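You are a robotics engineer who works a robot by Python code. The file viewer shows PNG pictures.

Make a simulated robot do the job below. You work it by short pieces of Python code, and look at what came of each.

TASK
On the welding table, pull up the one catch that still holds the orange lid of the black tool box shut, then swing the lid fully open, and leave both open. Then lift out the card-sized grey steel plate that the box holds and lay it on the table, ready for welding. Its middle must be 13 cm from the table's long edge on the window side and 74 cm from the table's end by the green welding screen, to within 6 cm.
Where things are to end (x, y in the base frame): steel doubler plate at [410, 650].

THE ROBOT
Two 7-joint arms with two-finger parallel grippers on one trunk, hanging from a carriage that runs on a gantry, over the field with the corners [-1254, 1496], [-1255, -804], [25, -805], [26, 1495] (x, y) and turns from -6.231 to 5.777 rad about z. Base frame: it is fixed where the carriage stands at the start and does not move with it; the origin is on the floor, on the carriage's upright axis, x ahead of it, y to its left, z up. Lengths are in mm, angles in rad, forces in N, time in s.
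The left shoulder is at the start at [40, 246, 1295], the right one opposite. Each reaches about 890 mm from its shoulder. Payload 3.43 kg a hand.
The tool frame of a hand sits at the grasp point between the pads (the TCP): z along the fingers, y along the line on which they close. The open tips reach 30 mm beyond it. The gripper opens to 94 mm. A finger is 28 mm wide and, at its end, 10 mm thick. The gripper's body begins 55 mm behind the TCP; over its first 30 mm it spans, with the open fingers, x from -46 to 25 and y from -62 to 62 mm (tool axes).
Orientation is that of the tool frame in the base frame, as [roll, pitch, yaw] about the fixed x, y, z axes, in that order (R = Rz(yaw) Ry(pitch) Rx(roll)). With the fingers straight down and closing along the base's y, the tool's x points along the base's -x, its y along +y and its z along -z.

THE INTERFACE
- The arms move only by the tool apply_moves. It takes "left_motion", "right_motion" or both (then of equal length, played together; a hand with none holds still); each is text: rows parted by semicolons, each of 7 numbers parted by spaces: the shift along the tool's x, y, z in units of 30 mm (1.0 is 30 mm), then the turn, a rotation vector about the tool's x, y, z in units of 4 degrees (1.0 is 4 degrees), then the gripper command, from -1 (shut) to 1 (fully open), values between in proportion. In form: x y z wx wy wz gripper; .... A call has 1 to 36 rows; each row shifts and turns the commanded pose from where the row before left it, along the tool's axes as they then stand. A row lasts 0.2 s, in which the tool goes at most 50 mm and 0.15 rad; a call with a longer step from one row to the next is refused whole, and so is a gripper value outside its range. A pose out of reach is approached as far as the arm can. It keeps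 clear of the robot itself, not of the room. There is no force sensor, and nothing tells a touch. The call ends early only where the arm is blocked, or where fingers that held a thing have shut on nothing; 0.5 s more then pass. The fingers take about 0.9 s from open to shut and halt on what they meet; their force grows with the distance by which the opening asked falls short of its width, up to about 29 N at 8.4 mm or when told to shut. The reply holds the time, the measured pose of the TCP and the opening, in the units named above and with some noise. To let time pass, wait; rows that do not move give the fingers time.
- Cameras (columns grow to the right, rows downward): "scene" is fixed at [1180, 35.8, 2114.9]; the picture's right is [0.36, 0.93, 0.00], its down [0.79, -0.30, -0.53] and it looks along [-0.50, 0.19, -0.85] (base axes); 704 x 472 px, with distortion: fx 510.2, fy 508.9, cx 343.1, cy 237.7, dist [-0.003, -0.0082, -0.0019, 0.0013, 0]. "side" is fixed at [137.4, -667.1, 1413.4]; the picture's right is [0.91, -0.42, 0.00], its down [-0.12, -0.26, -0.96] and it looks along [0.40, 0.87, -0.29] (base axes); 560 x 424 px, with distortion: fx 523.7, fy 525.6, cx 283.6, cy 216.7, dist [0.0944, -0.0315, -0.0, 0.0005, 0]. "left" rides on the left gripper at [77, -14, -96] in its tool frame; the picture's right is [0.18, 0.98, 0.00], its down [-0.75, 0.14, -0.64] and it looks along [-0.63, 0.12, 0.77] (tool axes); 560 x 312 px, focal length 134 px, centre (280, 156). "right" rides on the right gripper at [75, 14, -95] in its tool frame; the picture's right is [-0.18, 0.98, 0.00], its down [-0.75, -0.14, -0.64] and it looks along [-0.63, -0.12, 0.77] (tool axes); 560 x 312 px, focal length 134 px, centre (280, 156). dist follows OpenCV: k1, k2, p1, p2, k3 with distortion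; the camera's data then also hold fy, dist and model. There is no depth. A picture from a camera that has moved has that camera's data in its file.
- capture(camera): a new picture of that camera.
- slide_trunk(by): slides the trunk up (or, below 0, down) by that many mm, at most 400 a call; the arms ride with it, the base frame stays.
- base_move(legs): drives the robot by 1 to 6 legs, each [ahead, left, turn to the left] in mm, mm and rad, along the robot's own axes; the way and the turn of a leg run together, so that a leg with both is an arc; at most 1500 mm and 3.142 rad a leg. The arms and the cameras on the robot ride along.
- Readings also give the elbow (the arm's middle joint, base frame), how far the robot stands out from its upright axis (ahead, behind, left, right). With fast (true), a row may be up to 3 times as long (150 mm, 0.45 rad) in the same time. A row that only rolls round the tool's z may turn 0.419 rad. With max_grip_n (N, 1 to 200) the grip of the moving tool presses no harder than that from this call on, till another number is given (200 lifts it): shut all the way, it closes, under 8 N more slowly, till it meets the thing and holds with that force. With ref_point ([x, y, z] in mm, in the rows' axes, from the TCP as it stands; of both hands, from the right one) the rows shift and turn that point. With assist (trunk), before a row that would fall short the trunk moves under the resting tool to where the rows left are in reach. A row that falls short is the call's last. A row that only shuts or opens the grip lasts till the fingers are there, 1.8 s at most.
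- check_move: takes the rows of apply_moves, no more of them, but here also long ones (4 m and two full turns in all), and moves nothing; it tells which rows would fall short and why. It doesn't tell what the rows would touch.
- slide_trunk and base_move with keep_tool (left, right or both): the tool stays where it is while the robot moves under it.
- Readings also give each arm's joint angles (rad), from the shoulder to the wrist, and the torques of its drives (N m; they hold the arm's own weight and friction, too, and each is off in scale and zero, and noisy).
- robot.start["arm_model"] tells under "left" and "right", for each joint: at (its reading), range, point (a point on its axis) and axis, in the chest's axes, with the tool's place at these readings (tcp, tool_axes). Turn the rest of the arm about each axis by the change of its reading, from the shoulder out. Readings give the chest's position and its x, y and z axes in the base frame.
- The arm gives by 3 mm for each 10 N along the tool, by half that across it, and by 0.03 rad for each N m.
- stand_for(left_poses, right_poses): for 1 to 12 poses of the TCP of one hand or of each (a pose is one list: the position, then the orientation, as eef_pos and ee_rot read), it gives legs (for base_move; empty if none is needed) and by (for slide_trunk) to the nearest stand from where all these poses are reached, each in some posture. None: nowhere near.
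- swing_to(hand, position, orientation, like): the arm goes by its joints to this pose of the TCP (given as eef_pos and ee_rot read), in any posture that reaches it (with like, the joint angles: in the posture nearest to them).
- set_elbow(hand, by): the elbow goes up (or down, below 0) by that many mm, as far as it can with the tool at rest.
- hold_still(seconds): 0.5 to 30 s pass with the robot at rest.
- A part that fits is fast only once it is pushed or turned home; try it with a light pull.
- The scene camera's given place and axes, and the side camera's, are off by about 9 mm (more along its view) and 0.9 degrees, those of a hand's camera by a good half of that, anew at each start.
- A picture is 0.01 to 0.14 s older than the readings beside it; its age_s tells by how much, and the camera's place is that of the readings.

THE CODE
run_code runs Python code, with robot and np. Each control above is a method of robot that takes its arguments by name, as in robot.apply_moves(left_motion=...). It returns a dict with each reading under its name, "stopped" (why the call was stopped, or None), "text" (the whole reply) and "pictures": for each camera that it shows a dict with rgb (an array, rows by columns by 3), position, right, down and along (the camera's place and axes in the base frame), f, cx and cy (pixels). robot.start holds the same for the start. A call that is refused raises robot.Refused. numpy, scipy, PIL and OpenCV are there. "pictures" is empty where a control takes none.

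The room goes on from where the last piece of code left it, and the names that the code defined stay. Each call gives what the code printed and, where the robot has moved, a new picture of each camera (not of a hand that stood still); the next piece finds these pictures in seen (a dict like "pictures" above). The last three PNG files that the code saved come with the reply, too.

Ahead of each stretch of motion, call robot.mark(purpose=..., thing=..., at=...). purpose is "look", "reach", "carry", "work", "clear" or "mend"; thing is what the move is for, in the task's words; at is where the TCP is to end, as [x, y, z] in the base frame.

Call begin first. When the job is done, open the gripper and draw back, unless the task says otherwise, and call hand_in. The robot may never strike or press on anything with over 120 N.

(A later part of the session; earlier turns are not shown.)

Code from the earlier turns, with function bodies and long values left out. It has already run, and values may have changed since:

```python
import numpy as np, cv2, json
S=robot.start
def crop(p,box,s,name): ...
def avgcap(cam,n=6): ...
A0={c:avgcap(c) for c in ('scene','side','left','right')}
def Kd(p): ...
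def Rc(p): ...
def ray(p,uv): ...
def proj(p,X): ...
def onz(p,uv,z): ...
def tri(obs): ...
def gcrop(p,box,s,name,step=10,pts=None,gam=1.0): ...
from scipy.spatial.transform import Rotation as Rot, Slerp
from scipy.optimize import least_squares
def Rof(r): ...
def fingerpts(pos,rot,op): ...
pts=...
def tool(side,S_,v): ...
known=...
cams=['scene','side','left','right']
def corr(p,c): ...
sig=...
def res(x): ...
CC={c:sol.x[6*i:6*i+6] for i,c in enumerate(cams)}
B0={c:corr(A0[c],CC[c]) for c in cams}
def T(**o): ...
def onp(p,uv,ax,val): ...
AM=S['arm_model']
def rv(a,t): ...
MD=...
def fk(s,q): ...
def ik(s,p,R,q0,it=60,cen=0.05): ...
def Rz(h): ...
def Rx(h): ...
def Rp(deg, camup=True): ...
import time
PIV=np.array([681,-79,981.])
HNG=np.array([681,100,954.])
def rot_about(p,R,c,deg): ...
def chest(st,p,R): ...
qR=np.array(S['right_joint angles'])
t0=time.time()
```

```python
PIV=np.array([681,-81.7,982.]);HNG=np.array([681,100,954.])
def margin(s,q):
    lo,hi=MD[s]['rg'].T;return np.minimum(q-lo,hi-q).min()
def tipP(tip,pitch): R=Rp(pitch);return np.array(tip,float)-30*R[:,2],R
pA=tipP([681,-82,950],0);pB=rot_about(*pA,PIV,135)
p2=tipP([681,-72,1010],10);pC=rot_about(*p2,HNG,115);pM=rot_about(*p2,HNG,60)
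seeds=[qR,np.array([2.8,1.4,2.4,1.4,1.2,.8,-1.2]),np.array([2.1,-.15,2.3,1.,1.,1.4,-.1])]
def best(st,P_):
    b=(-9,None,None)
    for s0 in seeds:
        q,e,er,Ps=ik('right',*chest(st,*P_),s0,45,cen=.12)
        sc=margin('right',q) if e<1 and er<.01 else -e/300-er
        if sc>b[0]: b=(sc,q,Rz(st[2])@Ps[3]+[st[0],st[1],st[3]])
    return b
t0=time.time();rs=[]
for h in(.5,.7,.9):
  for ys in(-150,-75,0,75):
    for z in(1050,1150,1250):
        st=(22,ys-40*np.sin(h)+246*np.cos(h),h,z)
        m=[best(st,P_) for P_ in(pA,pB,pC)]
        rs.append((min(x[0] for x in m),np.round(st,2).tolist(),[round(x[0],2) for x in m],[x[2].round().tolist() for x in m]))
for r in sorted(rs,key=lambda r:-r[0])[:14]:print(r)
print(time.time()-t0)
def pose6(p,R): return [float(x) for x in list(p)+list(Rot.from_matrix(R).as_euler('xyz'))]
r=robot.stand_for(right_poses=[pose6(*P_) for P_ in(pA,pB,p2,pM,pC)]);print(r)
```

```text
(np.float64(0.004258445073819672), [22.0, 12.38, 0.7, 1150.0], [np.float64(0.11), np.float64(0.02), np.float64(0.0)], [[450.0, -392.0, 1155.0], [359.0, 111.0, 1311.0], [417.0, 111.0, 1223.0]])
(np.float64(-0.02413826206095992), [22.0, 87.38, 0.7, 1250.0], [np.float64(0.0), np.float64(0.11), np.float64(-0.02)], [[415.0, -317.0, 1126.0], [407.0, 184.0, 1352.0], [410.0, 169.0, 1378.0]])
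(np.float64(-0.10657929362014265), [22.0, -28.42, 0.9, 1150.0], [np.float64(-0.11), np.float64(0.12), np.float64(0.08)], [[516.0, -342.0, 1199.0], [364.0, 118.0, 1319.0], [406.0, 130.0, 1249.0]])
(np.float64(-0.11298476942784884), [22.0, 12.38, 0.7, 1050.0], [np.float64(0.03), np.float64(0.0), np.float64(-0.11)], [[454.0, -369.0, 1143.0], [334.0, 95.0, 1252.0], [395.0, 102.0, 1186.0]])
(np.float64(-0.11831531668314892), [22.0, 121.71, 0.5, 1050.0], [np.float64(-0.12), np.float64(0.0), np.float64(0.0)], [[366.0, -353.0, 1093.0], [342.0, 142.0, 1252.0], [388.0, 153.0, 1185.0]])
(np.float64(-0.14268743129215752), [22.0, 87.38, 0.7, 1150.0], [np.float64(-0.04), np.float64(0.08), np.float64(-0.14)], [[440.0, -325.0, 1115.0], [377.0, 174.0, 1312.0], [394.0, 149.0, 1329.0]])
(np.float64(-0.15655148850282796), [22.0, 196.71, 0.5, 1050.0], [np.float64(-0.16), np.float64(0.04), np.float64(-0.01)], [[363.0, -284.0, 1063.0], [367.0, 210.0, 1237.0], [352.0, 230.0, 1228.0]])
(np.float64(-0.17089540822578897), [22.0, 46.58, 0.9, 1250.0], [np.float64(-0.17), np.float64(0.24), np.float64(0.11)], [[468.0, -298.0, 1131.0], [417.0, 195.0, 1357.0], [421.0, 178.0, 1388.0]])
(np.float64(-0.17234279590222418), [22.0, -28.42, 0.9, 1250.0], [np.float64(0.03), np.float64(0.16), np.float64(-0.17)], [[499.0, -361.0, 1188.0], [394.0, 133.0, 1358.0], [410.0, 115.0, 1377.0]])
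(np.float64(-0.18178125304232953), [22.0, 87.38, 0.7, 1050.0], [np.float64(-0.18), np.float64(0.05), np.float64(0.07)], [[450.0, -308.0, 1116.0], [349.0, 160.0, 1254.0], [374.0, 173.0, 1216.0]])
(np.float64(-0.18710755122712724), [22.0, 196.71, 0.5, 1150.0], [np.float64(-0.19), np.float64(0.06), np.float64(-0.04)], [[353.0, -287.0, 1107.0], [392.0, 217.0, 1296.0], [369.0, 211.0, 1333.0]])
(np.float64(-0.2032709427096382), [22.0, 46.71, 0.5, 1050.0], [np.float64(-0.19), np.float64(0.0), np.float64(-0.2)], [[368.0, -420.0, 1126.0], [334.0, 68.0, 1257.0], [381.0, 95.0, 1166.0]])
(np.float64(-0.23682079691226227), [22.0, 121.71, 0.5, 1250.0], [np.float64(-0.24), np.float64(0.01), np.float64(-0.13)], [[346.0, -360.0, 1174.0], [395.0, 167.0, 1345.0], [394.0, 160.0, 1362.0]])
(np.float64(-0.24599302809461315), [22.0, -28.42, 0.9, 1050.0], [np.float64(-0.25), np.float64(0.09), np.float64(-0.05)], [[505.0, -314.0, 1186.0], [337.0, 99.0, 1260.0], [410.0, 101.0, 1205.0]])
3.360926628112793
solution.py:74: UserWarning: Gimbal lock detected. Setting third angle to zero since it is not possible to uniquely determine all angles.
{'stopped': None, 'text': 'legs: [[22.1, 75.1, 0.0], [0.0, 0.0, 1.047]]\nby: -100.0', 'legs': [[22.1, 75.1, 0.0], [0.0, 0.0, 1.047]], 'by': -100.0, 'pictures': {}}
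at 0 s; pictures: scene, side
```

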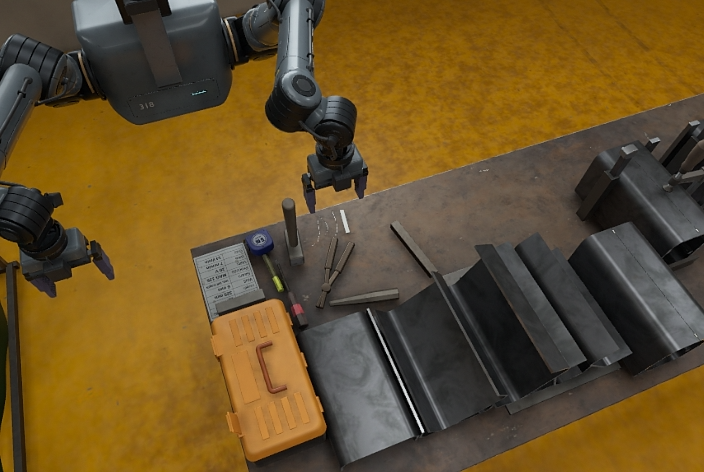

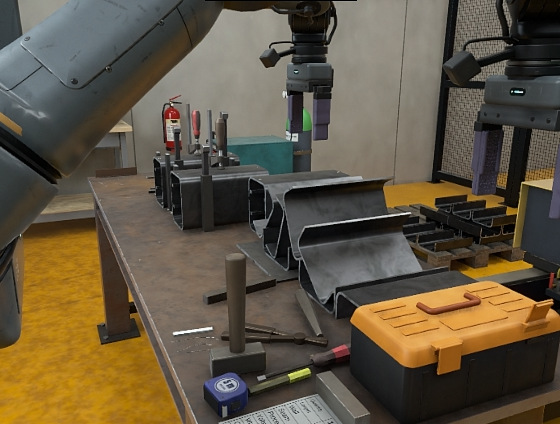

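```python
from scipy.optimize import minimize
import warnings; warnings.filterwarnings('ignore')
def mm(s,p,R,q0):
    lo,hi=MD[s]['rg'].T
    def eq(x):
        a,Rr,Ps,As=fk(s,x[:7]);return np.r_[(a-p)/300,Rot.from_matrix(Rr@R.T).as_rotvec()]
    def jq(x):
        a,Rr,Ps,As=fk(s,x[:7]);return np.c_[np.vstack([np.cross(As,a-Ps).T/300,As.T]),np.zeros(6)]
    G=np.vstack([np.c_[np.eye(7),-np.ones(7)],np.c_[-np.eye(7),-np.ones(7)]]);g=np.r_[-lo,hi]
    r=minimize(lambda x:-x[7],np.r_[q0,0],jac=lambda x:-np.eye(8)[7],constraints=[dict(type='eq',fun=eq,jac=jq),dict(type='ineq',fun=lambda x:G@x+g,jac=lambda x:G)],bounds=[(l-.6,h+.6) for l,h in zip(lo,hi)]+[(-.6,1)],method='SLSQP',options=dict(maxiter=40))
    if np.abs(eq(r.x)).max()>3e-3: return -1,r.x[:7]
    return r.x[7],r.x[:7]
def best(st,P_,sd=None):
    b=max([mm('right',*chest(st,*P_),s0) for s0 in (sd or seeds)],key=lambda x:x[0])
    return b[0],b[1],Rz(st[2])@fk('right',b[1])[2][3]+[st[0],st[1],st[3]]
t0=time.time();rs=[]
for h in(.55,.7,.85,1.):
  for ys in(-175,-125,-75,-25,25):
    for z in(1100,1170,1240,1295):
        st=(22,ys-40*np.sin(h)+246*np.cos(h),h,z)
        m=[best(st,P_) for P_ in(pA,pB,pC)]
        rs.append((round(float(min(x[0] for x in m)),2),np.round(st,2).tolist(),[round(float(x[0]),2) for x in m],[x[2].round().tolist() for x in m],[x[1].round(2).tolist() for x in m]))
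for r in sorted(rs,key=lambda r:-r[0])[:14]:print(r)
print()
for r in sorted(rs,key=lambda r:-min(r[2][:2]))[:8]:print(r[:4])
print(time.time()-t0)
```

```text
(0.08, [22.0, 37.38, 0.7, 1170.0], [0.11, 0.13, 0.08], [[444.0, -372.0, 1150.0], [379.0, 108.0, 1352.0], [398.0, 148.0, 1247.0]], [[2.85, 1.55, 2.45, 1.36, 1.25, 0.96, -1.22], [2.22, -0.27, 2.43, 1.73, -0.09, 0.98, -1.34], [1.88, -0.32, 2.49, 0.54, -0.71, 1.93, -1.68]])
(0.05, [22.0, -42.7, 0.85, 1240.0], [0.18, 0.18, 0.05], [[489.0, -393.0, 1188.0], [395.0, 90.0, 1379.0], [430.0, 102.0, 1258.0]], [[2.79, 1.65, 2.39, 1.36, 1.24, 0.83, -1.39], [2.07, -0.22, 2.39, 1.7, 0.09, 0.96, -1.07], [1.7, -0.16, 2.52, 0.31, -0.57, 1.96, -1.4]])
(0.05, [22.0, -42.7, 0.85, 1295.0], [0.12, 0.19, 0.05], [[470.0, -394.0, 1185.0], [409.0, 99.0, 1394.0], [440.0, 93.0, 1267.0]], [[2.85, 1.84, 2.45, 1.23, 1.08, 0.98, -1.5], [1.94, -0.21, 2.37, 1.65, 0.18, 0.9, -0.95], [1.56, -0.12, 2.52, 0.17, -0.61, 1.96, -1.38]])
(0.03, [22.0, 37.38, 0.7, 1100.0], [0.05, 0.12, 0.03], [[452.0, -362.0, 1145.0], [358.0, 94.0, 1315.0], [400.0, 132.0, 1218.0]], [[2.92, 1.35, 2.31, 1.44, 1.42, 0.83, -1.08], [2.35, -0.28, 2.44, 1.71, -0.23, 1.08, -1.52], [2.01, -0.28, 2.54, 0.52, -0.36, 1.98, -1.4]])
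(0.03, [22.0, 87.38, 0.7, 1240.0], [0.03, 0.2, 0.08], [[419.0, -319.0, 1124.0], [414.0, 158.0, 1382.0], [403.0, 203.0, 1284.0]], [[2.93, 1.86, 2.53, 1.02, 1.29, 1.27, -1.11], [2.07, -0.21, 2.37, 1.77, 0.01, 0.79, -1.26], [1.78, -0.32, 2.49, 0.65, -1.29, 1.83, -2.22]])
(0.01, [22.0, -42.7, 0.85, 1170.0], [0.08, 0.16, 0.01], [[503.0, -381.0, 1189.0], [375.0, 75.0, 1353.0], [429.0, 96.0, 1234.0]], [[2.89, 1.42, 2.18, 1.5, 1.39, 0.69, -1.3], [2.22, -0.24, 2.4, 1.73, -0.04, 1.05, -1.24], [1.84, -0.14, 2.56, 0.35, -0.33, 2.0, -1.22]])
(-0.03, [22.0, 87.38, 0.7, 1295.0], [-0.03, 0.21, 0.02], [[407.0, -302.0, 1134.0], [430.0, 166.0, 1395.0], [428.0, 170.0, 1389.0]], [[3.0, 2.01, 2.6, 0.9, 1.06, 1.43, -1.32], [1.94, -0.19, 2.36, 1.72, 0.09, 0.73, -1.15], [1.93, -0.19, 2.55, 0.86, 0.99, 1.45, -0.07]])
(-0.03, [22.0, -25.74, 1.0, 1295.0], [-0.03, 0.32, -0.02], [[489.0, -338.0, 1179.0], [424.0, 151.0, 1393.0], [443.0, 137.0, 1396.0]], [[2.52, 1.89, 2.59, 1.06, 1.49, 0.92, -1.21], [1.92, -0.08, 2.25, 1.8, 0.23, 0.76, -0.99], [1.95, 0.01, 2.58, 0.89, 0.77, 1.52, -0.15]])
(-0.04, [22.0, 113.81, 0.55, 1100.0], [-0.04, 0.11, 0.01], [[383.0, -351.0, 1081.0], [361.0, 127.0, 1310.0], [374.0, 175.0, 1231.0]], [[3.01, 1.57, 2.61, 1.31, 1.07, 1.2, -1.12], [2.33, -0.3, 2.46, 1.67, -0.22, 1.02, -1.6], [2.07, -0.4, 2.56, 0.66, -0.51, 1.88, -1.63]])
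(-0.06, [22.0, -75.74, 1.0, 1240.0], [-0.06, 0.26, 0.08], [[536.0, -358.0, 1205.0], [398.0, 98.0, 1381.0], [427.0, 114.0, 1272.0]], [[2.27, 1.59, 2.63, 1.35, 1.53, 0.61, -1.32], [2.06, -0.14, 2.3, 1.77, 0.14, 0.93, -1.03], [1.74, -0.08, 2.49, 0.44, -0.74, 1.93, -1.55]])
(-0.09, [22.0, 63.81, 0.55, 1170.0], [-0.09, 0.06, 0.03], [[379.0, -398.0, 1110.0], [371.0, 102.0, 1342.0], [405.0, 127.0, 1228.0]], [[3.06, 1.7, 2.66, 1.39, 0.5, 1.18, -1.66], [2.2, -0.34, 2.51, 1.63, -0.1, 1.01, -1.37], [1.83, -0.35, 2.53, 0.34, -0.46, 1.97, -1.45]])
(-0.09, [22.0, 7.3, 0.85, 1295.0], [0.13, 0.23, -0.09], [[459.0, -344.0, 1166.0], [421.0, 140.0, 1396.0], [436.0, 132.0, 1388.0]], [[2.84, 1.9, 2.44, 1.04, 1.33, 1.07, -1.25], [1.94, -0.17, 2.33, 1.74, 0.16, 0.79, -1.03], [1.93, -0.1, 2.66, 0.83, 0.66, 1.55, -0.26]])
(-0.1, [22.0, 7.3, 0.85, 1170.0], [-0.1, 0.21, 0.11], [[496.0, -341.0, 1178.0], [385.0, 113.0, 1360.0], [398.0, 159.0, 1259.0]], [[3.07, 1.46, 1.93, 1.37, 1.57, 0.73, -1.15], [2.23, -0.19, 2.36, 1.81, -0.08, 0.95, -1.32], [1.91, -0.25, 2.46, 0.67, -0.85, 1.9, -1.8]])
(-0.11, [22.0, 163.81, 0.55, 1170.0], [-0.11, 0.17, -0.07], [[373.0, -291.0, 1071.0], [397.0, 171.0, 1350.0], [386.0, 190.0, 1341.0]], [[3.07, 1.82, 2.67, 1.04, 1.04, 1.48, -1.12], [2.21, -0.23, 2.39, 1.73, -0.11, 0.83, -1.5], [2.2, -0.28, 2.63, 0.98, 0.79, 1.57, -0.41]])

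(0.05, [22.0, -42.7, 0.85, 1240.0], [0.18, 0.18, 0.05], [[489.0, -393.0, 1188.0], [395.0, 90.0, 1379.0], [430.0, 102.0, 1258.0]])
(-0.09, [22.0, 7.3, 0.85, 1295.0], [0.13, 0.23, -0.09], [[459.0, -344.0, 1166.0], [421.0, 140.0, 1396.0], [436.0, 132.0, 1388.0]])
(0.05, [22.0, -42.7, 0.85, 1295.0], [0.12, 0.19, 0.05], [[470.0, -394.0, 1185.0], [409.0, 99.0, 1394.0], [440.0, 93.0, 1267.0]])
(0.08, [22.0, 37.38, 0.7, 1170.0], [0.11, 0.13, 0.08], [[444.0, -372.0, 1150.0], [379.0, 108.0, 1352.0], [398.0, 148.0, 1247.0]])
(-0.16, [22.0, -75.74, 1.0, 1295.0], [0.1, 0.28, -0.16], [[509.0, -374.0, 1198.0], [411.0, 109.0, 1392.0], [435.0, 102.0, 1365.0]])
(-1.0, [22.0, -12.62, 0.7, 1100.0], [0.12, 0.08, -1.0], [[458.0, -404.0, 1154.0], [350.0, 58.0, 1306.0], [434.0, 66.0, 1188.0]])
(0.01, [22.0, -42.7, 0.85, 1170.0], [0.08, 0.16, 0.01], [[503.0, -381.0, 1189.0], [375.0, 75.0, 1353.0], [429.0, 96.0, 1234.0]])
(-1.0, [22.0, -12.62, 0.7, 1170.0], [0.07, 0.09, -1.0], [[447.0, -420.0, 1156.0], [369.0, 70.0, 1345.0], [433.0, 78.0, 1218.0]])
5.064918279647827
at 0 s; pictures: none, as the robot has not moved
```

```python
p0=np.array(S['right_eef_pos']);R0=Rof(S['right_ee_rot']);q=qR
for f in np.linspace(0,1,6):
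    st=(22*f,-45*f,.85*f,1295);m,q=mm('right',*chest(st,p0,R0),q);print(round(m,2),q.round(2).tolist())
for st in [(22,-45,.85,1240),(22,-20,.85,1250),(22,-20,.8,1220)]:
  print(st)
  for pit,tip in [(5,[681,-130,955]),(5,[681,-82,950]),(0,[681,-72,1010]),(-10,[681,-80,1010]),(15,[681,-72,1010])]:
    b=best(st,tipP(tip,pit));print(pit,tip,round(b[0],2),b[1].round(2).tolist(),b[2])
  for a in (60,100,135,150):
    b=best(st,rot_about(*pA,PIV,a));print(a,round(b[0],2),b[1].round(2).tolist(),b[2])
  for a in (40,60,80,100,115):
    b=best(st,rot_about(*p2,HNG,a));print('lid',a,round(b[0],2),b[1].round(2).tolist(),b[2])
```

```text
0.04 [2.37, -0.15, 2.53, 1.03, 1.43, 1.05, -2.12]
0.2 [2.5, -0.18, 2.36, 1.37, 1.26, 0.99, -2.37]
0.26 [2.64, -0.14, 2.3, 1.64, 0.99, 1.02, -2.63]
0.26 [2.67, -0.14, 2.07, 1.79, 0.98, 0.99, -2.74]
0.24 [2.53, -0.13, 1.68, 1.88, 1.22, 0.9, -2.76]
0.14 [2.44, -0.03, 1.38, 1.96, 1.32, 0.87, -2.86]
(22, -45, 0.85, 1240)
5 [681, -130, 955] 0.06 [2.91, 1.56, 2.1, 1.31, 1.41, 0.79, -1.28] [ 495.  -393.5 1214.7]
5 [681, -82, 950] 0.21 [2.76, 1.55, 2.36, 1.43, 1.19, 0.77, -1.44] [ 498.4 -389.8 1219.2]
0 [681, -72, 1010] 0.13 [2.84, 1.45, 2.26, 1.51, 1.33, 0.69, -1.34] [ 504.3 -383.  1250.9]
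-10 [681, -80, 1010] 0.05 [2.7, 1.65, 2.52, 1.38, 1.42, 0.8, -1.24] [ 488.2 -396.8 1187.7]
15 [681, -72, 1010] 0.23 [2.73, 1.17, 2.22, 1.65, 1.23, 0.58, -1.39] [ 515.  -344.2 1332.8]
60 0.43 [2.36, 0.5, 2.14, 1.83, 1.04, 0.36, -1.3] [ 512.8 -138.8 1430.3]
100 0.38 [2.22, -0.02, 2.19, 1.86, 0.66, 0.56, -1.05] [ 432.6   22.1 1430.4]
135 0.18 [2.06, -0.22, 2.39, 1.7, 0.09, 0.96, -1.07] [ 394.3   88.3 1378.8]
150 0.13 [1.92, -0.27, 2.44, 1.58, -0.24, 1.13, -1.23] [ 390.1  110.  1332.7]
lid 40 0.35 [2.61, 0.31, 2.21, 1.85, 1.11, 0.45, -1.0] [ 445.3 -130.8 1502.1]
lid 60 0.34 [2.48, -0.02, 2.23, 1.69, 1.13, 0.57, -0.64] [ 396.   -21.7 1495.1]
lid 80 0.26 [2.32, -0.14, 2.3, 1.36, 1.16, 0.85, -0.27] [ 387.6   34.8 1456.7]
lid 100 -0.11 [2.14, -0.02, 2.68, 0.89, 0.98, 1.44, -0.04] [ 437.1   44.8 1397.8]
lid 115 0.04 [1.69, -0.15, 2.53, 0.29, -0.54, 1.97, -1.36] [ 432.4   98.  1256.2]
(22, -20, 0.85, 1250)
5 [681, -130, 955] 0.01 [2.47, 1.63, 2.56, 1.2, 1.46, 0.86, -1.21] [ 484.6 -377.3 1203.9]
5 [681, -82, 950] 0.2 [2.72, 1.59, 2.37, 1.35, 1.27, 0.81, -1.38] [ 493.4 -369.1 1215.3]
0 [681, -72, 1010] 0.06 [2.91, 1.49, 2.16, 1.43, 1.41, 0.73, -1.28] [ 500.  -363.8 1247.7]
-10 [681, -80, 1010] -0.02 [2.65, 1.71, 2.58, 1.29, 1.48, 0.86, -1.17] [ 479.  -377.6 1181. ]
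15 [681, -72, 1010] 0.2 [2.77, 1.22, 2.16, 1.6, 1.27, 0.62, -1.38] [ 511.7 -330.8 1330.5]
60 0.45 [2.37, 0.56, 2.12, 1.82, 1.02, 0.38, -1.36] [ 518.9 -135.5 1434.3]
100 0.41 [2.19, 0.01, 2.15, 1.88, 0.67, 0.52, -1.09] [ 444.4   41.7 1433.2]
135 0.2 [2.05, -0.2, 2.37, 1.74, 0.09, 0.9, -1.09] [ 402.4  110.5 1384.3]
150 0.15 [1.91, -0.25, 2.42, 1.62, -0.21, 1.07, -1.21] [ 396.8  132.3 1339.3]
lid 40 0.35 [2.62, 0.36, 2.17, 1.86, 1.12, 0.47, -1.06] [ 452.3 -119.1 1508.3]
lid 60 0.36 [2.49, 0.01, 2.21, 1.74, 1.11, 0.56, -0.72] [ 401.1   -5.5 1507. ]
lid 80 0.26 [2.36, -0.14, 2.3, 1.46, 1.07, 0.83, -0.39] [ 383.1   54.9 1474.5]
lid 100 0.06 [2.09, -0.03, 2.5, 0.86, 1.33, 1.31, 0.2] [ 441.9   73.4 1395.9]
lid 115 0.09 [1.71, -0.2, 2.48, 0.45, -0.85, 1.92, -1.7] [ 418.7  131.9 1273.7]
(22, -20, 0.8, 1220)
5 [681, -130, 955] 0.06 [2.9, 1.53, 2.16, 1.3, 1.4, 0.84, -1.23] [ 479.7 -389.5 1203.3]
5 [681, -82, 950] 0.19 [2.78, 1.51, 2.38, 1.43, 1.19, 0.81, -1.4] [ 484.2 -384.8 1210.1]
0 [681, -72, 1010] 0.13 [2.84, 1.42, 2.3, 1.5, 1.34, 0.73, -1.29] [ 489.1 -378.2 1240.8]
-10 [681, -80, 1010] 0.04 [2.73, 1.62, 2.52, 1.38, 1.42, 0.83, -1.19] [ 475.2 -391.2 1177.6]
15 [681, -72, 1010] 0.22 [2.75, 1.14, 2.25, 1.63, 1.25, 0.63, -1.34] [ 499.2 -338.6 1322.6]
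60 0.43 [2.4, 0.48, 2.14, 1.81, 1.04, 0.43, -1.3] [ 499.5 -138.6 1421.6]
100 0.37 [2.27, -0.03, 2.2, 1.85, 0.64, 0.61, -1.09] [ 426.    22.4 1424.1]
135 0.16 [2.11, -0.24, 2.41, 1.71, 0.03, 0.97, -1.15] [ 390.    93.7 1372.4]
150 0.11 [1.97, -0.3, 2.46, 1.6, -0.32, 1.12, -1.32] [ 387.5  117.5 1326. ]
lid 40 0.33 [2.64, 0.3, 2.23, 1.81, 1.14, 0.51, -0.97] [ 434.  -128.9 1487.5]
lid 60 0.32 [2.51, -0.01, 2.25, 1.66, 1.15, 0.62, -0.63] [ 390.7  -21.9 1482.6]
lid 80 0.25 [2.35, -0.15, 2.31, 1.33, 1.2, 0.88, -0.26] [ 385.2   38.8 1443.4]
lid 100 -0.13 [2.18, -0.05, 2.7, 0.91, 0.96, 1.46, -0.08] [ 429.3   50.2 1391. ]
lid 115 0.06 [1.75, -0.21, 2.51, 0.38, -0.62, 1.95, -1.48] [ 420.6  114.2 1256.5]
at 0 s; pictures: none, as the robot has not moved
```

```python
ST=dict(S)
def upd(r,show=True):
    global ST
    ST=r
    if show:
        print('stopped',r['stopped'],'t',r['time']);R=Rof(r['right_ee_rot'])
        print('tcp',r['right_eef_pos'],'tip',np.array(r['right_eef_pos'])+30*R[:,2],'pitch',round(np.degrees(np.arctan2(-R[2,2],R[1,2])),1),'yaxis',R[:,1].round(3).tolist(),'open',r['right_opening'])
        print('q',r['right_joint angles'],'tq',r['right_joint torques'],'elbow',r['right_elbow'],'base',r['robot x, y, heading'],'chest',r['chest position'])
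    return r
def leg_to(x,y,h):
    x0,y0,h0=ST['robot x, y, heading'];d=Rz(-h0)[:2,:2]@np.array([x-x0,y-y0]);t=h-h0
    if abs(t)>1e-3: d=np.linalg.solve(np.array([[np.sin(t),-(1-np.cos(t))],[1-np.cos(t),np.sin(t)]])/t,d)
    return [float(d[0]),float(d[1]),float(t)]
robot.mark(purpose='reach',thing='the shut catch of the tool box',at=[681,-112,953])
r=upd(robot.base_move(legs=[leg_to(20,-55,.82)],keep_tool='right'))
print(r['text'])
if not r['stopped']:
    r=upd(robot.slide_trunk(by=1235-r['chest position'][2]))
```

```text
stopped None t 7.1
tcp [594.9, -251.9, 1297.9] tip [ 595.  -251.9 1267.9] pitch 90.0 yaxis [-0.006, 1.0, 0.001] open 94.1
q [2.492, -0.087, 1.501, 1.953, 1.26, 0.888, -2.81] tq [9.72, -5.01, -5.82, -4.39, 0.13, -0.04, -0.23] elbow [364.6, -47.6, 1568.4] base [15.5, -52.6, 0.817] chest [19.0, -55.4, 1294.9]
time: 7.1
left_eef_pos: [240.5, 546.0, 1310.3]
left_ee_rot: [-3.141, 0.001, -2.324]
left_opening: 94.1
left_joint angles: [2.391, 0.161, -2.559, 1.018, -1.459, 1.073, 2.058]
left_joint torques: [20.87, 0.18, 3.96, -8.7, -0.02, -0.17, -0.12]
left_elbow: [8.5, 352.0, 1523.3]
right_eef_pos: [594.9, -251.9, 1297.9]
right_ee_rot: [3.141, 0.002, -3.136]
right_opening: 94.1
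right_joint angles: [2.492, -0.087, 1.501, 1.953, 1.26, 0.888, -2.81]
right_joint torques: [9.72, -5.01, -5.82, -4.39, 0.13, -0.04, -0.23]
right_elbow: [364.6, -47.6, 1568.4]
trunk travel left (down, up): [-448.0, 333.0]
robot x, y, heading: [15.5, -52.6, 0.817]
stands out: [642.0, 94.0, 362.0, 609.0]
chest position: [19.0, -55.4, 1294.9]
chest axes: [[0.6851, 0.7285, 0.0], [-0.7285, 0.6851, -0.0002], [-0.0001, 0.0001, 1.0]]
stopped None t 8.4
tcp [594.9, -252.2, 1238.6] tip [ 594.9 -252.1 1208.6] pitch 89.9 yaxis [-0.008, 1.0, 0.003] open 94.1
q [2.491, -0.087, 1.497, 1.953, 1.265, 0.888, -2.81] tq [8.64, -4.47, -5.72, -5.1, -0.16, -0.31, -0.27] elbow [364.9, -48.0, 1505.3] base [15.5, -52.5, 0.817] chest [18.3, -55.4, 1235.2]
at 8 s; pictures: scene, right, left, side
```

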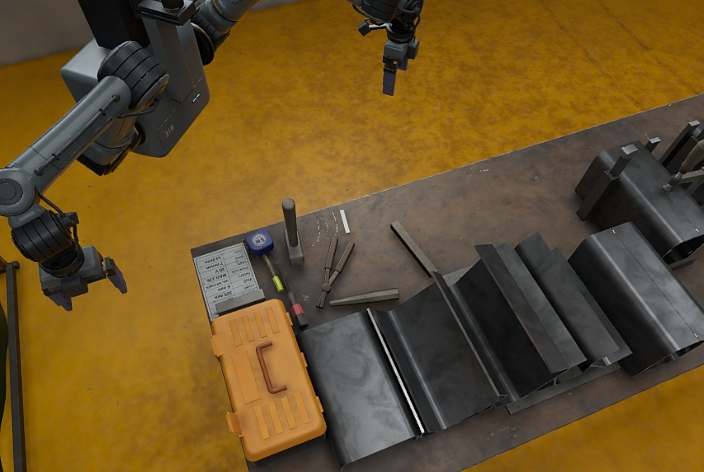

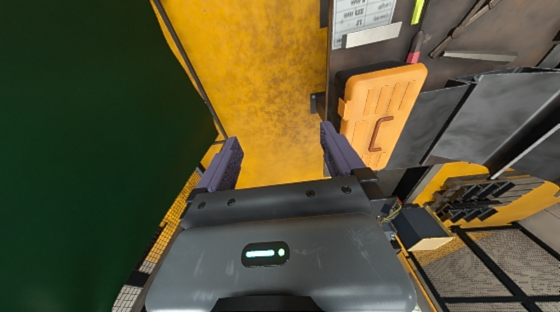

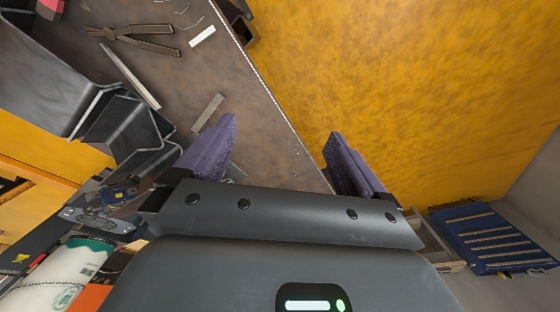

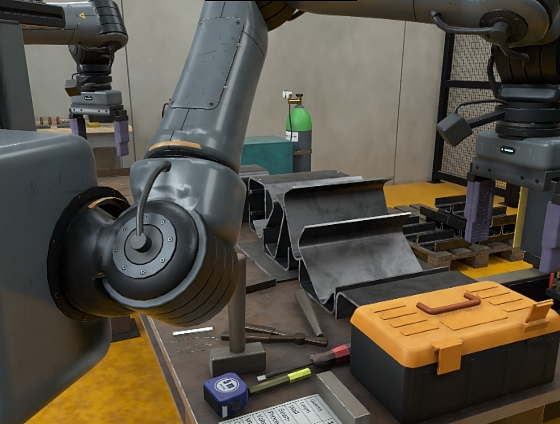

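```python
def cur(): return np.array(ST['right_eef_pos'],float),Rof(ST['right_ee_rot'])
def g_of(op): return float(np.clip(op/47.05-1,-1,1))
def rows(path,start=None):
    p,R=start or cur();out=[]
    for p1,R1,g in path:
        d=R.T@(p1-p)/30;w=np.degrees(Rot.from_matrix(R.T@R1).as_rotvec())/4
        out.append(' '.join('%.4f'%v for v in list(d)+list(w)+[g]));p,R=p1,R1
    return '; '.join(out)
def ease(n,k=.5):
    t=np.arange(1,n+1)/n;return (1-k)*t+k*(.5-.5*np.cos(np.pi*t))
def line(a,b,n,g0,g1=None,k=.5):
    g1=g0 if g1 is None else g1;w=Rot.from_matrix(a[1].T@b[1]).as_rotvec()
    return [(a[0]+(b[0]-a[0])*t,a[1]@Rot.from_rotvec(w*t).as_matrix(),g0+(g1-g0)*t) for t in ease(n,k)]
def arc(a,c,deg,n,g,k=.5): return [(*rot_about(a[0],a[1],c,deg*t),g) for t in ease(n,k)]
def chk(path): r=robot.check_move(right_motion=rows(path));print(r['text']);return r
def go(path,**kw): return upd(robot.apply_moves(right_motion=rows(path),**kw))
pre=tipP([681,-112,958],10);gr=tipP([681,-83,951],6)
path=line(cur(),pre,18,1,g_of(66))
chk(path)
chk(path+line(pre,gr,2,0)+arc(gr,PIV,135,16,-1,0))
```

```text
every row is in reach
every row is in reach
at 8 s; pictures: scene, side
```

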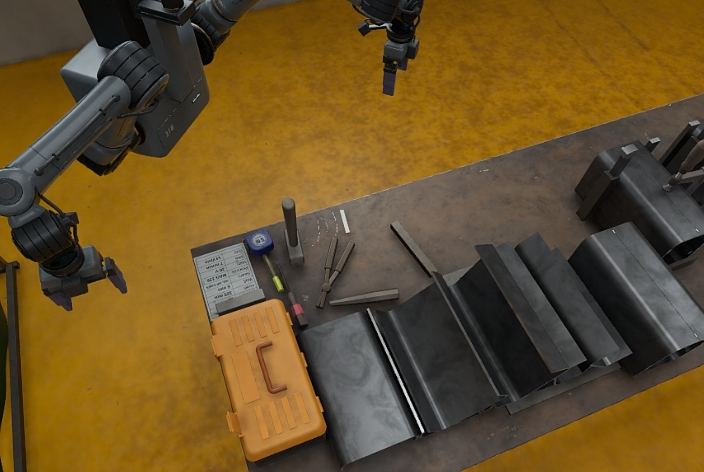

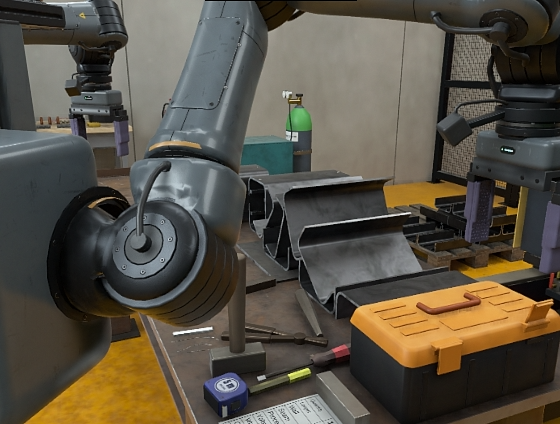

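```python
A1=avgcap('right',4);B1=corr(A1,CC['right'])
path=line(cur(),pre,20,1,g_of(66))
r=go(path)
A2={c:avgcap(c,4) for c in('scene','side','right')};B2={c:corr(A2[c],CC[c]) for c in A2}
CP=np.array([[659.5,-88,984],[702.5,-88,984],[659.5,-89,938],[702.5,-89,938]])
F=fingerpts(r['right_eef_pos'],r['right_ee_rot'],r['right_opening'])
gcrop(A2['right'],(180,60,400,220),6,'a.png',gam=.8,pts=proj(B2['right'],np.vstack([CP,F])))
gcrop(A2['scene'],(150,300,260,390),10,'b.png',gam=.8,pts=proj(B2['scene'],np.vstack([CP,F])))
gcrop(A2['side'],(400,310,560,424),8,'c.png',gam=.8,pts=proj(B2['side'],np.vstack([CP,F])))
```

```text
stopped None t 12.7
tcp [680.7, -142.2, 962.1] tip [ 680.7 -112.7  956.9] pitch 10.0 yaxis [1.0, -0.001, 0.001] open 66.1
q [2.845, 1.445, 2.267, 1.475, 1.124, 0.77, -1.45] tq [3.98, -19.6, 4.51, 0.72, 2.03, -0.33, -0.21] elbow [488.7, -409.0, 1247.1] base [15.5, -52.5, 0.817] chest [18.1, -55.5, 1234.8]
at 13 s; pictures: scene, right, side, a.png, b.png, c.png
```

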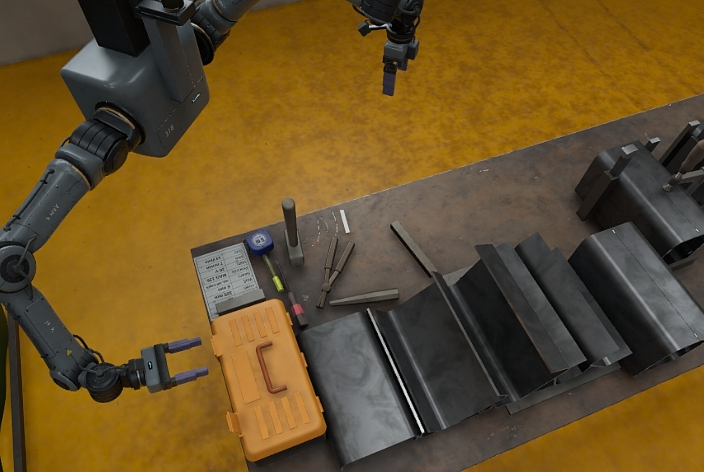

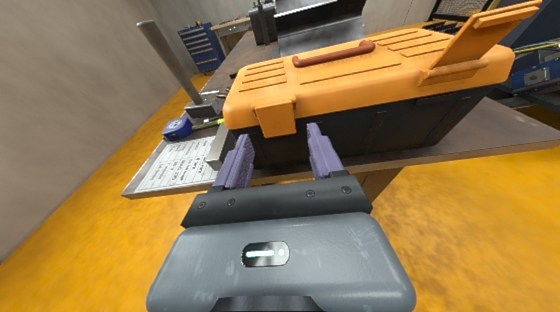

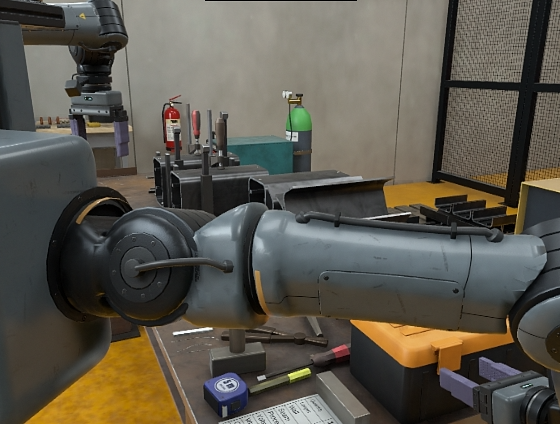

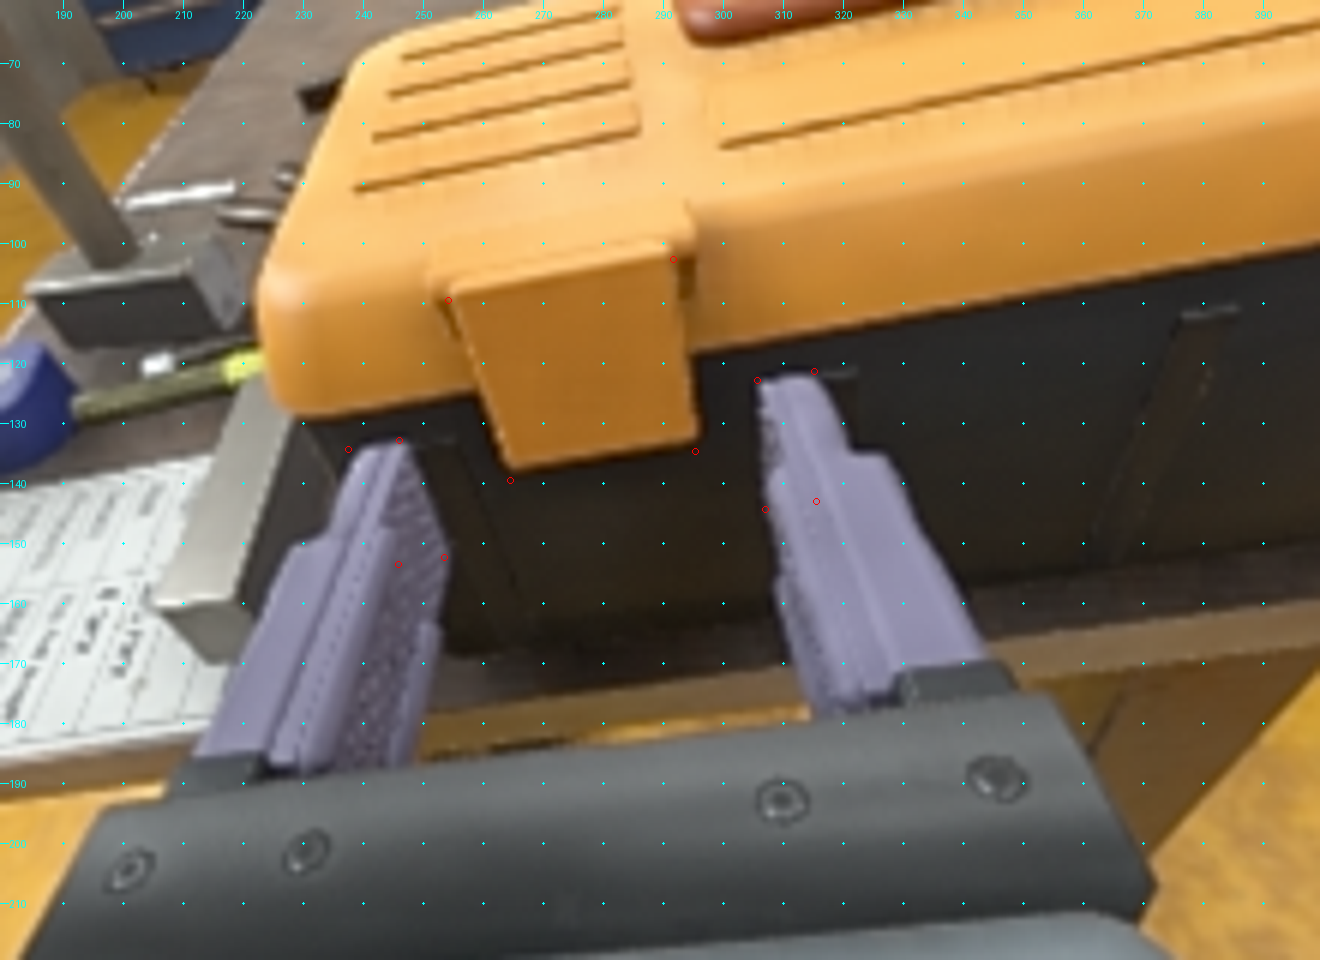

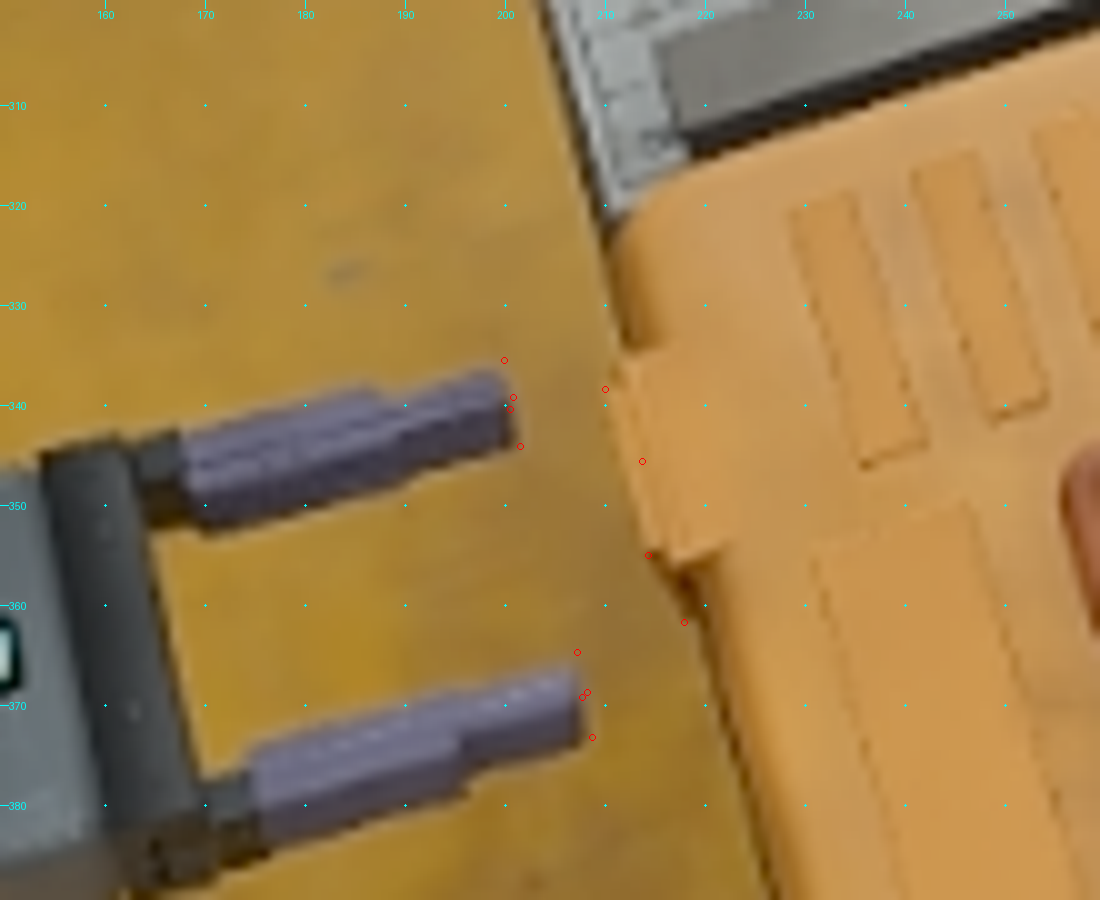

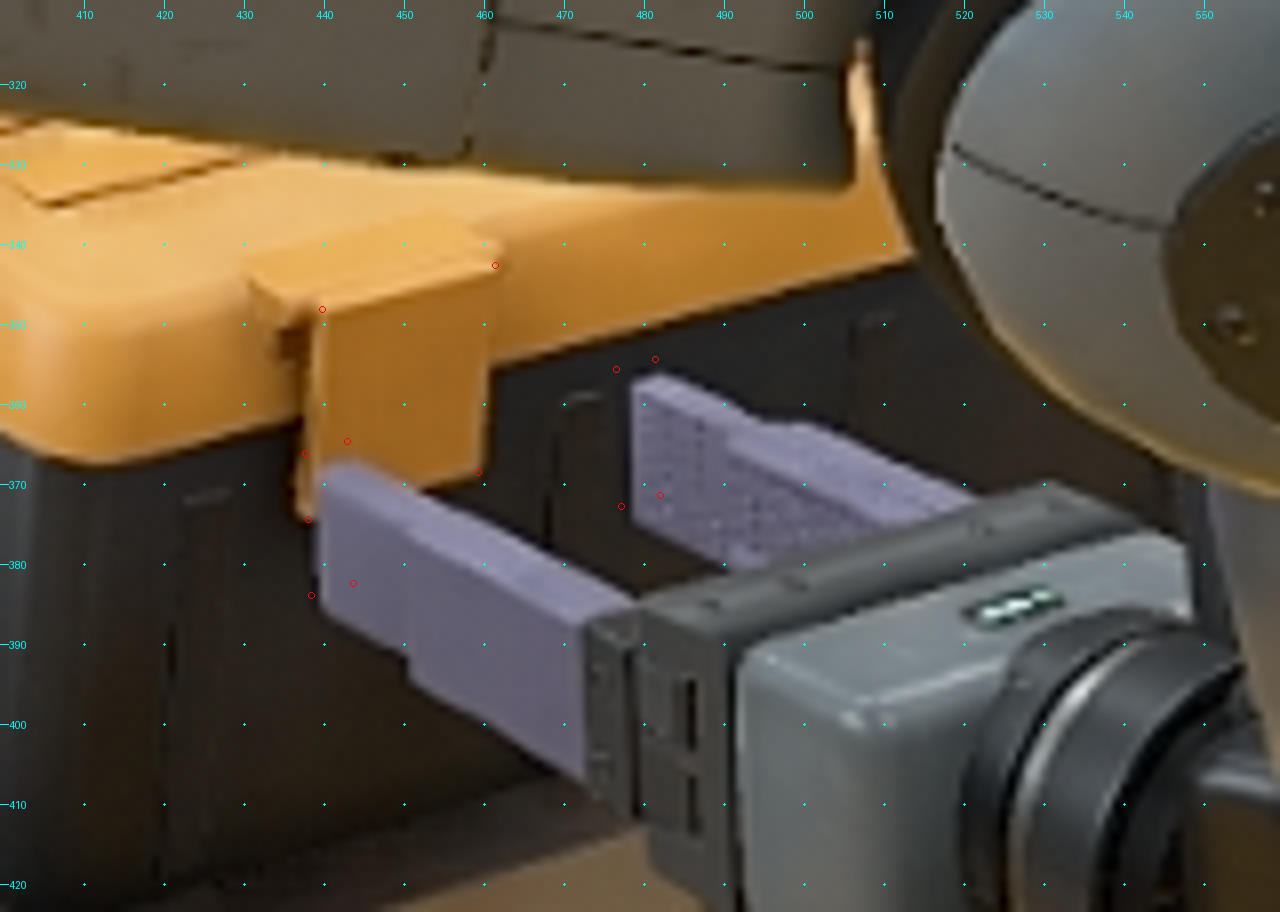

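```python
S2=dict(ST)
views={'scene':('scene',A0['scene']),'side':('side',A0['side']),'left':('left',A0['left']),'right':('right',A0['right']),'r2':('right',A2['right'])}
pts.update({
'ctn':dict(side=(440,348),right=(338.5,96.5),scene=(210.5,338),left=(154,78.5),r2=(254.7,107.7)),
'ctf':dict(side=(461.5,343),right=(337.3,110),scene=(214.7,354.7),r2=(291.5,101)),
'cbn':dict(side=(438.3,374.5),right=(333.3,92.3),r2=(264.3,138)),
'cbf':dict(side=(459.7,369),right=(332.8,105.5),r2=(295.8,132.7)),
'lab':dict(side=(453,329.7),scene=(231,355.3),right=(348.5,113.5),r2=(299.5,84)),
'rib':dict(side=(405.5,335.3),scene=(228.5,320.5),right=(359,82.5),r2=(238.5,91))})
pts['ch1']['r2']=(200.5,93.3);pts['ch2']['r2']=(218,90.8);pts['b3']['r2']=(204.5,160.5);pts['b4']['r2']=(220.5,159.5)
o=S2['right_opening']/2
known+=[('side',tool('right',S2,[14,-o-9,30]),(439.3,368)),('side',tool('right',S2,[-14,-o-9,30]),(439.5,386)),('side',tool('right',S2,[14,o,30]),(478.5,357.7)),('side',tool('right',S2,[-14,o,30]),(478.6,374.7)),
('scene',tool('right',S2,[14,-o-9,30]),(199.5,336)),('scene',tool('right',S2,[-14,-o,30]),(201.2,344.5)),('scene',tool('right',S2,[14,o,30]),(207,365.8)),('scene',tool('right',S2,[-14,o+9,30]),(208.2,374)),
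('r2',tool('right',S2,[14,-o,30]),(246.5,133)),('r2',tool('right',S2,[14,o,30]),(305.8,123)),('r2',tool('right',S2,[-14,-o,30]),(254.3,152))]
def BA():
    global CC,B0,V
    names=list(pts)
    X0=np.array([tri([(corr(views[v][1],CC[views[v][0]]),uv) for v,uv in pts[n].items()])[0] for n in names])
    def res(x):
        cc={c:x[6*i:6*i+6] for i,c in enumerate(cams)}
        C={v:corr(p,cc[c]) for v,(c,p) in views.items()};X=x[24:].reshape(-1,3);r=[]
        for c in cams: r+=list(cc[c]/sig[c]/1.3)
        for n,Xi in zip(names,X):
            for v,uv in pts[n].items(): r+=list((proj(C[v],Xi)[0]-uv)/.6)
        for v,Xi,uv in known: r+=list((proj(C[v],Xi)[0]-uv)/.8)
        return np.array(r)
    sol=least_squares(res,np.r_[np.concatenate([CC[c] for c in cams]),X0.ravel()],x_scale='jac',loss='soft_l1')
    CC={c:sol.x[6*i:6*i+6] for i,c in enumerate(cams)}
    for c in cams: print(c,CC[c][:3],np.degrees(CC[c][3:]).round(2).tolist())
    B0={v:corr(p,CC[c]) for v,(c,p) in views.items()}
BA()
for n in ['ctn','ctf','cbn','cbf','lab','rib','h1','h2','x','ch1','ch2','ham']: print(n,*T(**pts[n]))
print([(proj(B0[c],Xi)[0]-uv).round(1).tolist() for c,Xi,uv in known])
print('hinge1',T(scene=(287.5,312),left=(229,86.3)),T(scene=(291.5,324.5),left=(229.5,99)))
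for y in(-78,-80,-82):
    print(y,[onp(B0['r2'],uv,1,y) for uv in[(250,126.3),(300,117.8),(380,103.3)]],[onp(B0['side'],uv,1,y) for uv in[(470,353.5),(500,346)]])
print([onz(B0['scene'],uv,956) for uv in [(222.5,372),(232,408),(243.5,447)]])
print('body bottom',[onz(B0['r2'],uv,850) for uv in[(280,167),(360,155.5)]])
print('hinge centres',[onz(B0['scene'],uv,958) for uv in[(286.5,313),(290.5,324),(316.5,397),(321.5,411)]])
gcrop(A2['right'],(400,0,560,130),8,'a.png',gam=.6)
```

```text
scene [-5.1 -3.9 -0.4] [0.17, 0.76, -0.08]
side [-8.1 -4.9  4.6] [0.08, -0.38, -0.37]
left [-5.7 -0.6  9.9] [-0.13, 0.42, 0.11]
right [ -1.7  -1.  -12.4] [0.05, 0.61, 0.04]
ctn [659.6 -85.9 984.8] [array([-0.5,  0.5]), array([ 0.7, -0.5]), array([-0.1,  0.3]), array([-0.6,  0.6]), array([-0. ,  0.7])]
ctf [702.3 -86.6 985.2] [array([-0.1,  0.1]), array([0.3, 0.1]), array([-0.3,  0.2]), array([-0.3,  0.5])]
cbn [659.5 -89.2 941. ] [array([0.4, 0. ]), array([ 0.1, -0.2]), array([ 0.1, -0. ])]
cbf [703.5 -87.4 939.3] [array([ 0.1, -0.2]), array([ 0.1, -0.1]), array([0. , 0.2])]
lab [717.5 -51.5 987.5] [array([0.5, 0.1]), array([-0.1, -0.1]), array([ 0.3, -0.5]), array([ 0.8, -0.3])]
rib [632.4 -35.6 987.5] [array([-0.3,  0.1]), array([-0.2,  0.2]), array([0.2, 0.2]), array([-0.2,  0.2])]
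h1 [719.6  43.  991. ] [array([ 0.7, -0.5]), array([0.6, 0.2]), array([-0.1, -0.3]), array([-0.3,  0.2])]
h2 [831.2  42.9 990.3] [array([ 0.4, -0.5]), array([ 1.3, -0. ]), array([ 0.1, -0.3])]
x [571.2 169.5 849.3] [array([-0.2,  0.2]), array([0.1, 0.3]), array([ 0.1, -0.4])]
ch1 [335.2 367.2 854.8] [array([ 0.2, -0.1]), array([0.3, 0.3]), array([-0.2, -0.1])]
ch2 [418.7 355.6 854.2] [array([0.2, 0.2]), array([0.1, 0. ]), array([-0. ,  0.1]), array([-0.3, -0. ])]
ham [ 418.3  189.4 1079.4] [array([-0.1,  0.3]), array([-0.4, -0.3])]
[[-0.6, 0.1], [-0.3, 0.0], [0.2, 0.1], [0.4, 0.1], [0.5, 0.2], [-0.1, -0.0], [-0.8, 0.2], [-0.9, 0.3], [1.1, -0.2], [-0.8, 0.2], [0.5, -0.3], [-0.4, -0.4], [0.1, 0.4], [-0.3, -0.1], [0.2, -0.4], [-0.2, -0.3], [-0.7, -0.4], [-0.1, -0.5], [-1.2, -0.4], [-0.6, -0.1], [0.0, 0.1], [-0.2, -0.1], [-0.2, -0.8], [-0.1, -0.9], [0.3, -0.0], [-0.4, 0.0], [-0.1, 0.1]]
hinge1 (array([647.4, 104.9, 957.3]), [array([0.2, 0. ]), array([-0.2, -0.1])]) (array([683.5, 104.4, 959.4]), [array([0.5, 0.1]), array([-0.4, -0.2])])
-78 [array([642.9, -78. , 956.1]), array([711.5, -78. , 955.8]), array([810.7, -78. , 956.6])] [array([731.3, -78. , 955.3]), array([795.6, -78. , 954.7])]
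-80 [array([643.6, -80. , 957.5]), array([711.3, -80. , 957.2]), array([809.2, -80. , 958. ])] [array([729.3, -80. , 956.8]), array([793.3, -80. , 956.3])]
-82 [array([644.3, -82. , 958.9]), array([711.2, -82. , 958.6]), array([807.7, -82. , 959.4])] [array([727.2, -82. , 958.4]), array([791. , -82. , 957.9])]
[array([737., -82., 956.]), array([824.2, -82.2, 956. ]), array([912.8, -80.1, 956. ])]
body bottom [array([666. , -76.2, 850. ]), array([816.2, -75.1, 850. ])]
hinge centres [array([649.1, 101.2, 958. ]), array([680.2, 101.4, 958. ]), array([868.8, 101.3, 958. ]), array([901.8, 101.3, 958. ])]
at 13 s; pictures: a.png
```

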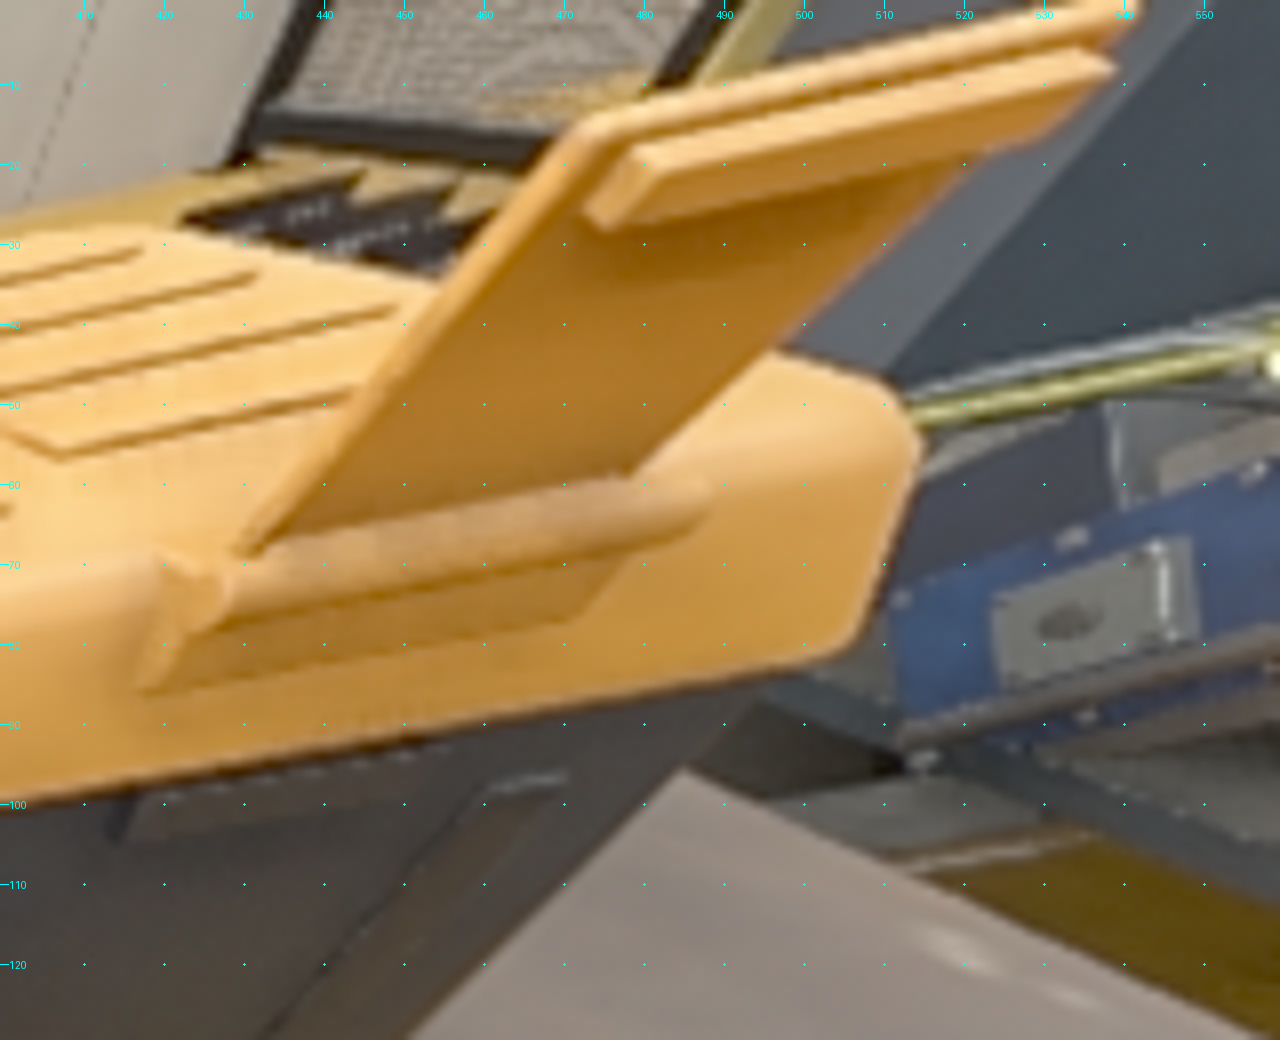

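```python
PIV=np.array([681,-81,984.]);HNG=np.array([681,101,957.])
gr=tipP([681.2,-81.3,952.5],2)
path=line(cur(),gr,5,g_of(66),g_of(56),k=.8)
c=chk(path+arc(gr,PIV,138,24,-1,0))
if 'every row' in c['text']:
    robot.mark(purpose='reach',thing='the shut catch of the tool box',at=gr[0].tolist())
    r=go(path+[(*gr,-1)])
def look(n=3):
    global A,B
    A={c:avgcap(c,n) for c in('scene','side','right')};B={c:corr(A[c],CC[c]) for c in A}
look()
gcrop(A['right'],(200,70,380,200),7,'a.png',gam=.8)
gcrop(A['scene'],(170,300,280,390),10,'b.png',gam=.8)
gcrop(A['side'],(400,310,560,424),8,'c.png',gam=.8)
```

```text
every row is in reach
stopped None t 14.9
tcp [680.0, -111.2, 954.1] tip [680.  -81.2 953.1] pitch 2.0 yaxis [1.0, 0.001, 0.004] open 43.3
q [2.904, 1.604, 2.354, 1.438, 1.058, 0.833, -1.496] tq [4.6, -18.59, 5.68, 1.18, 1.92, -0.1, -0.2] elbow [477.3, -416.4, 1195.9] base [15.5, -52.5, 0.817] chest [18.2, -55.6, 1234.8]
at 15 s; pictures: scene, right, side, a.png, b.png, c.png
```

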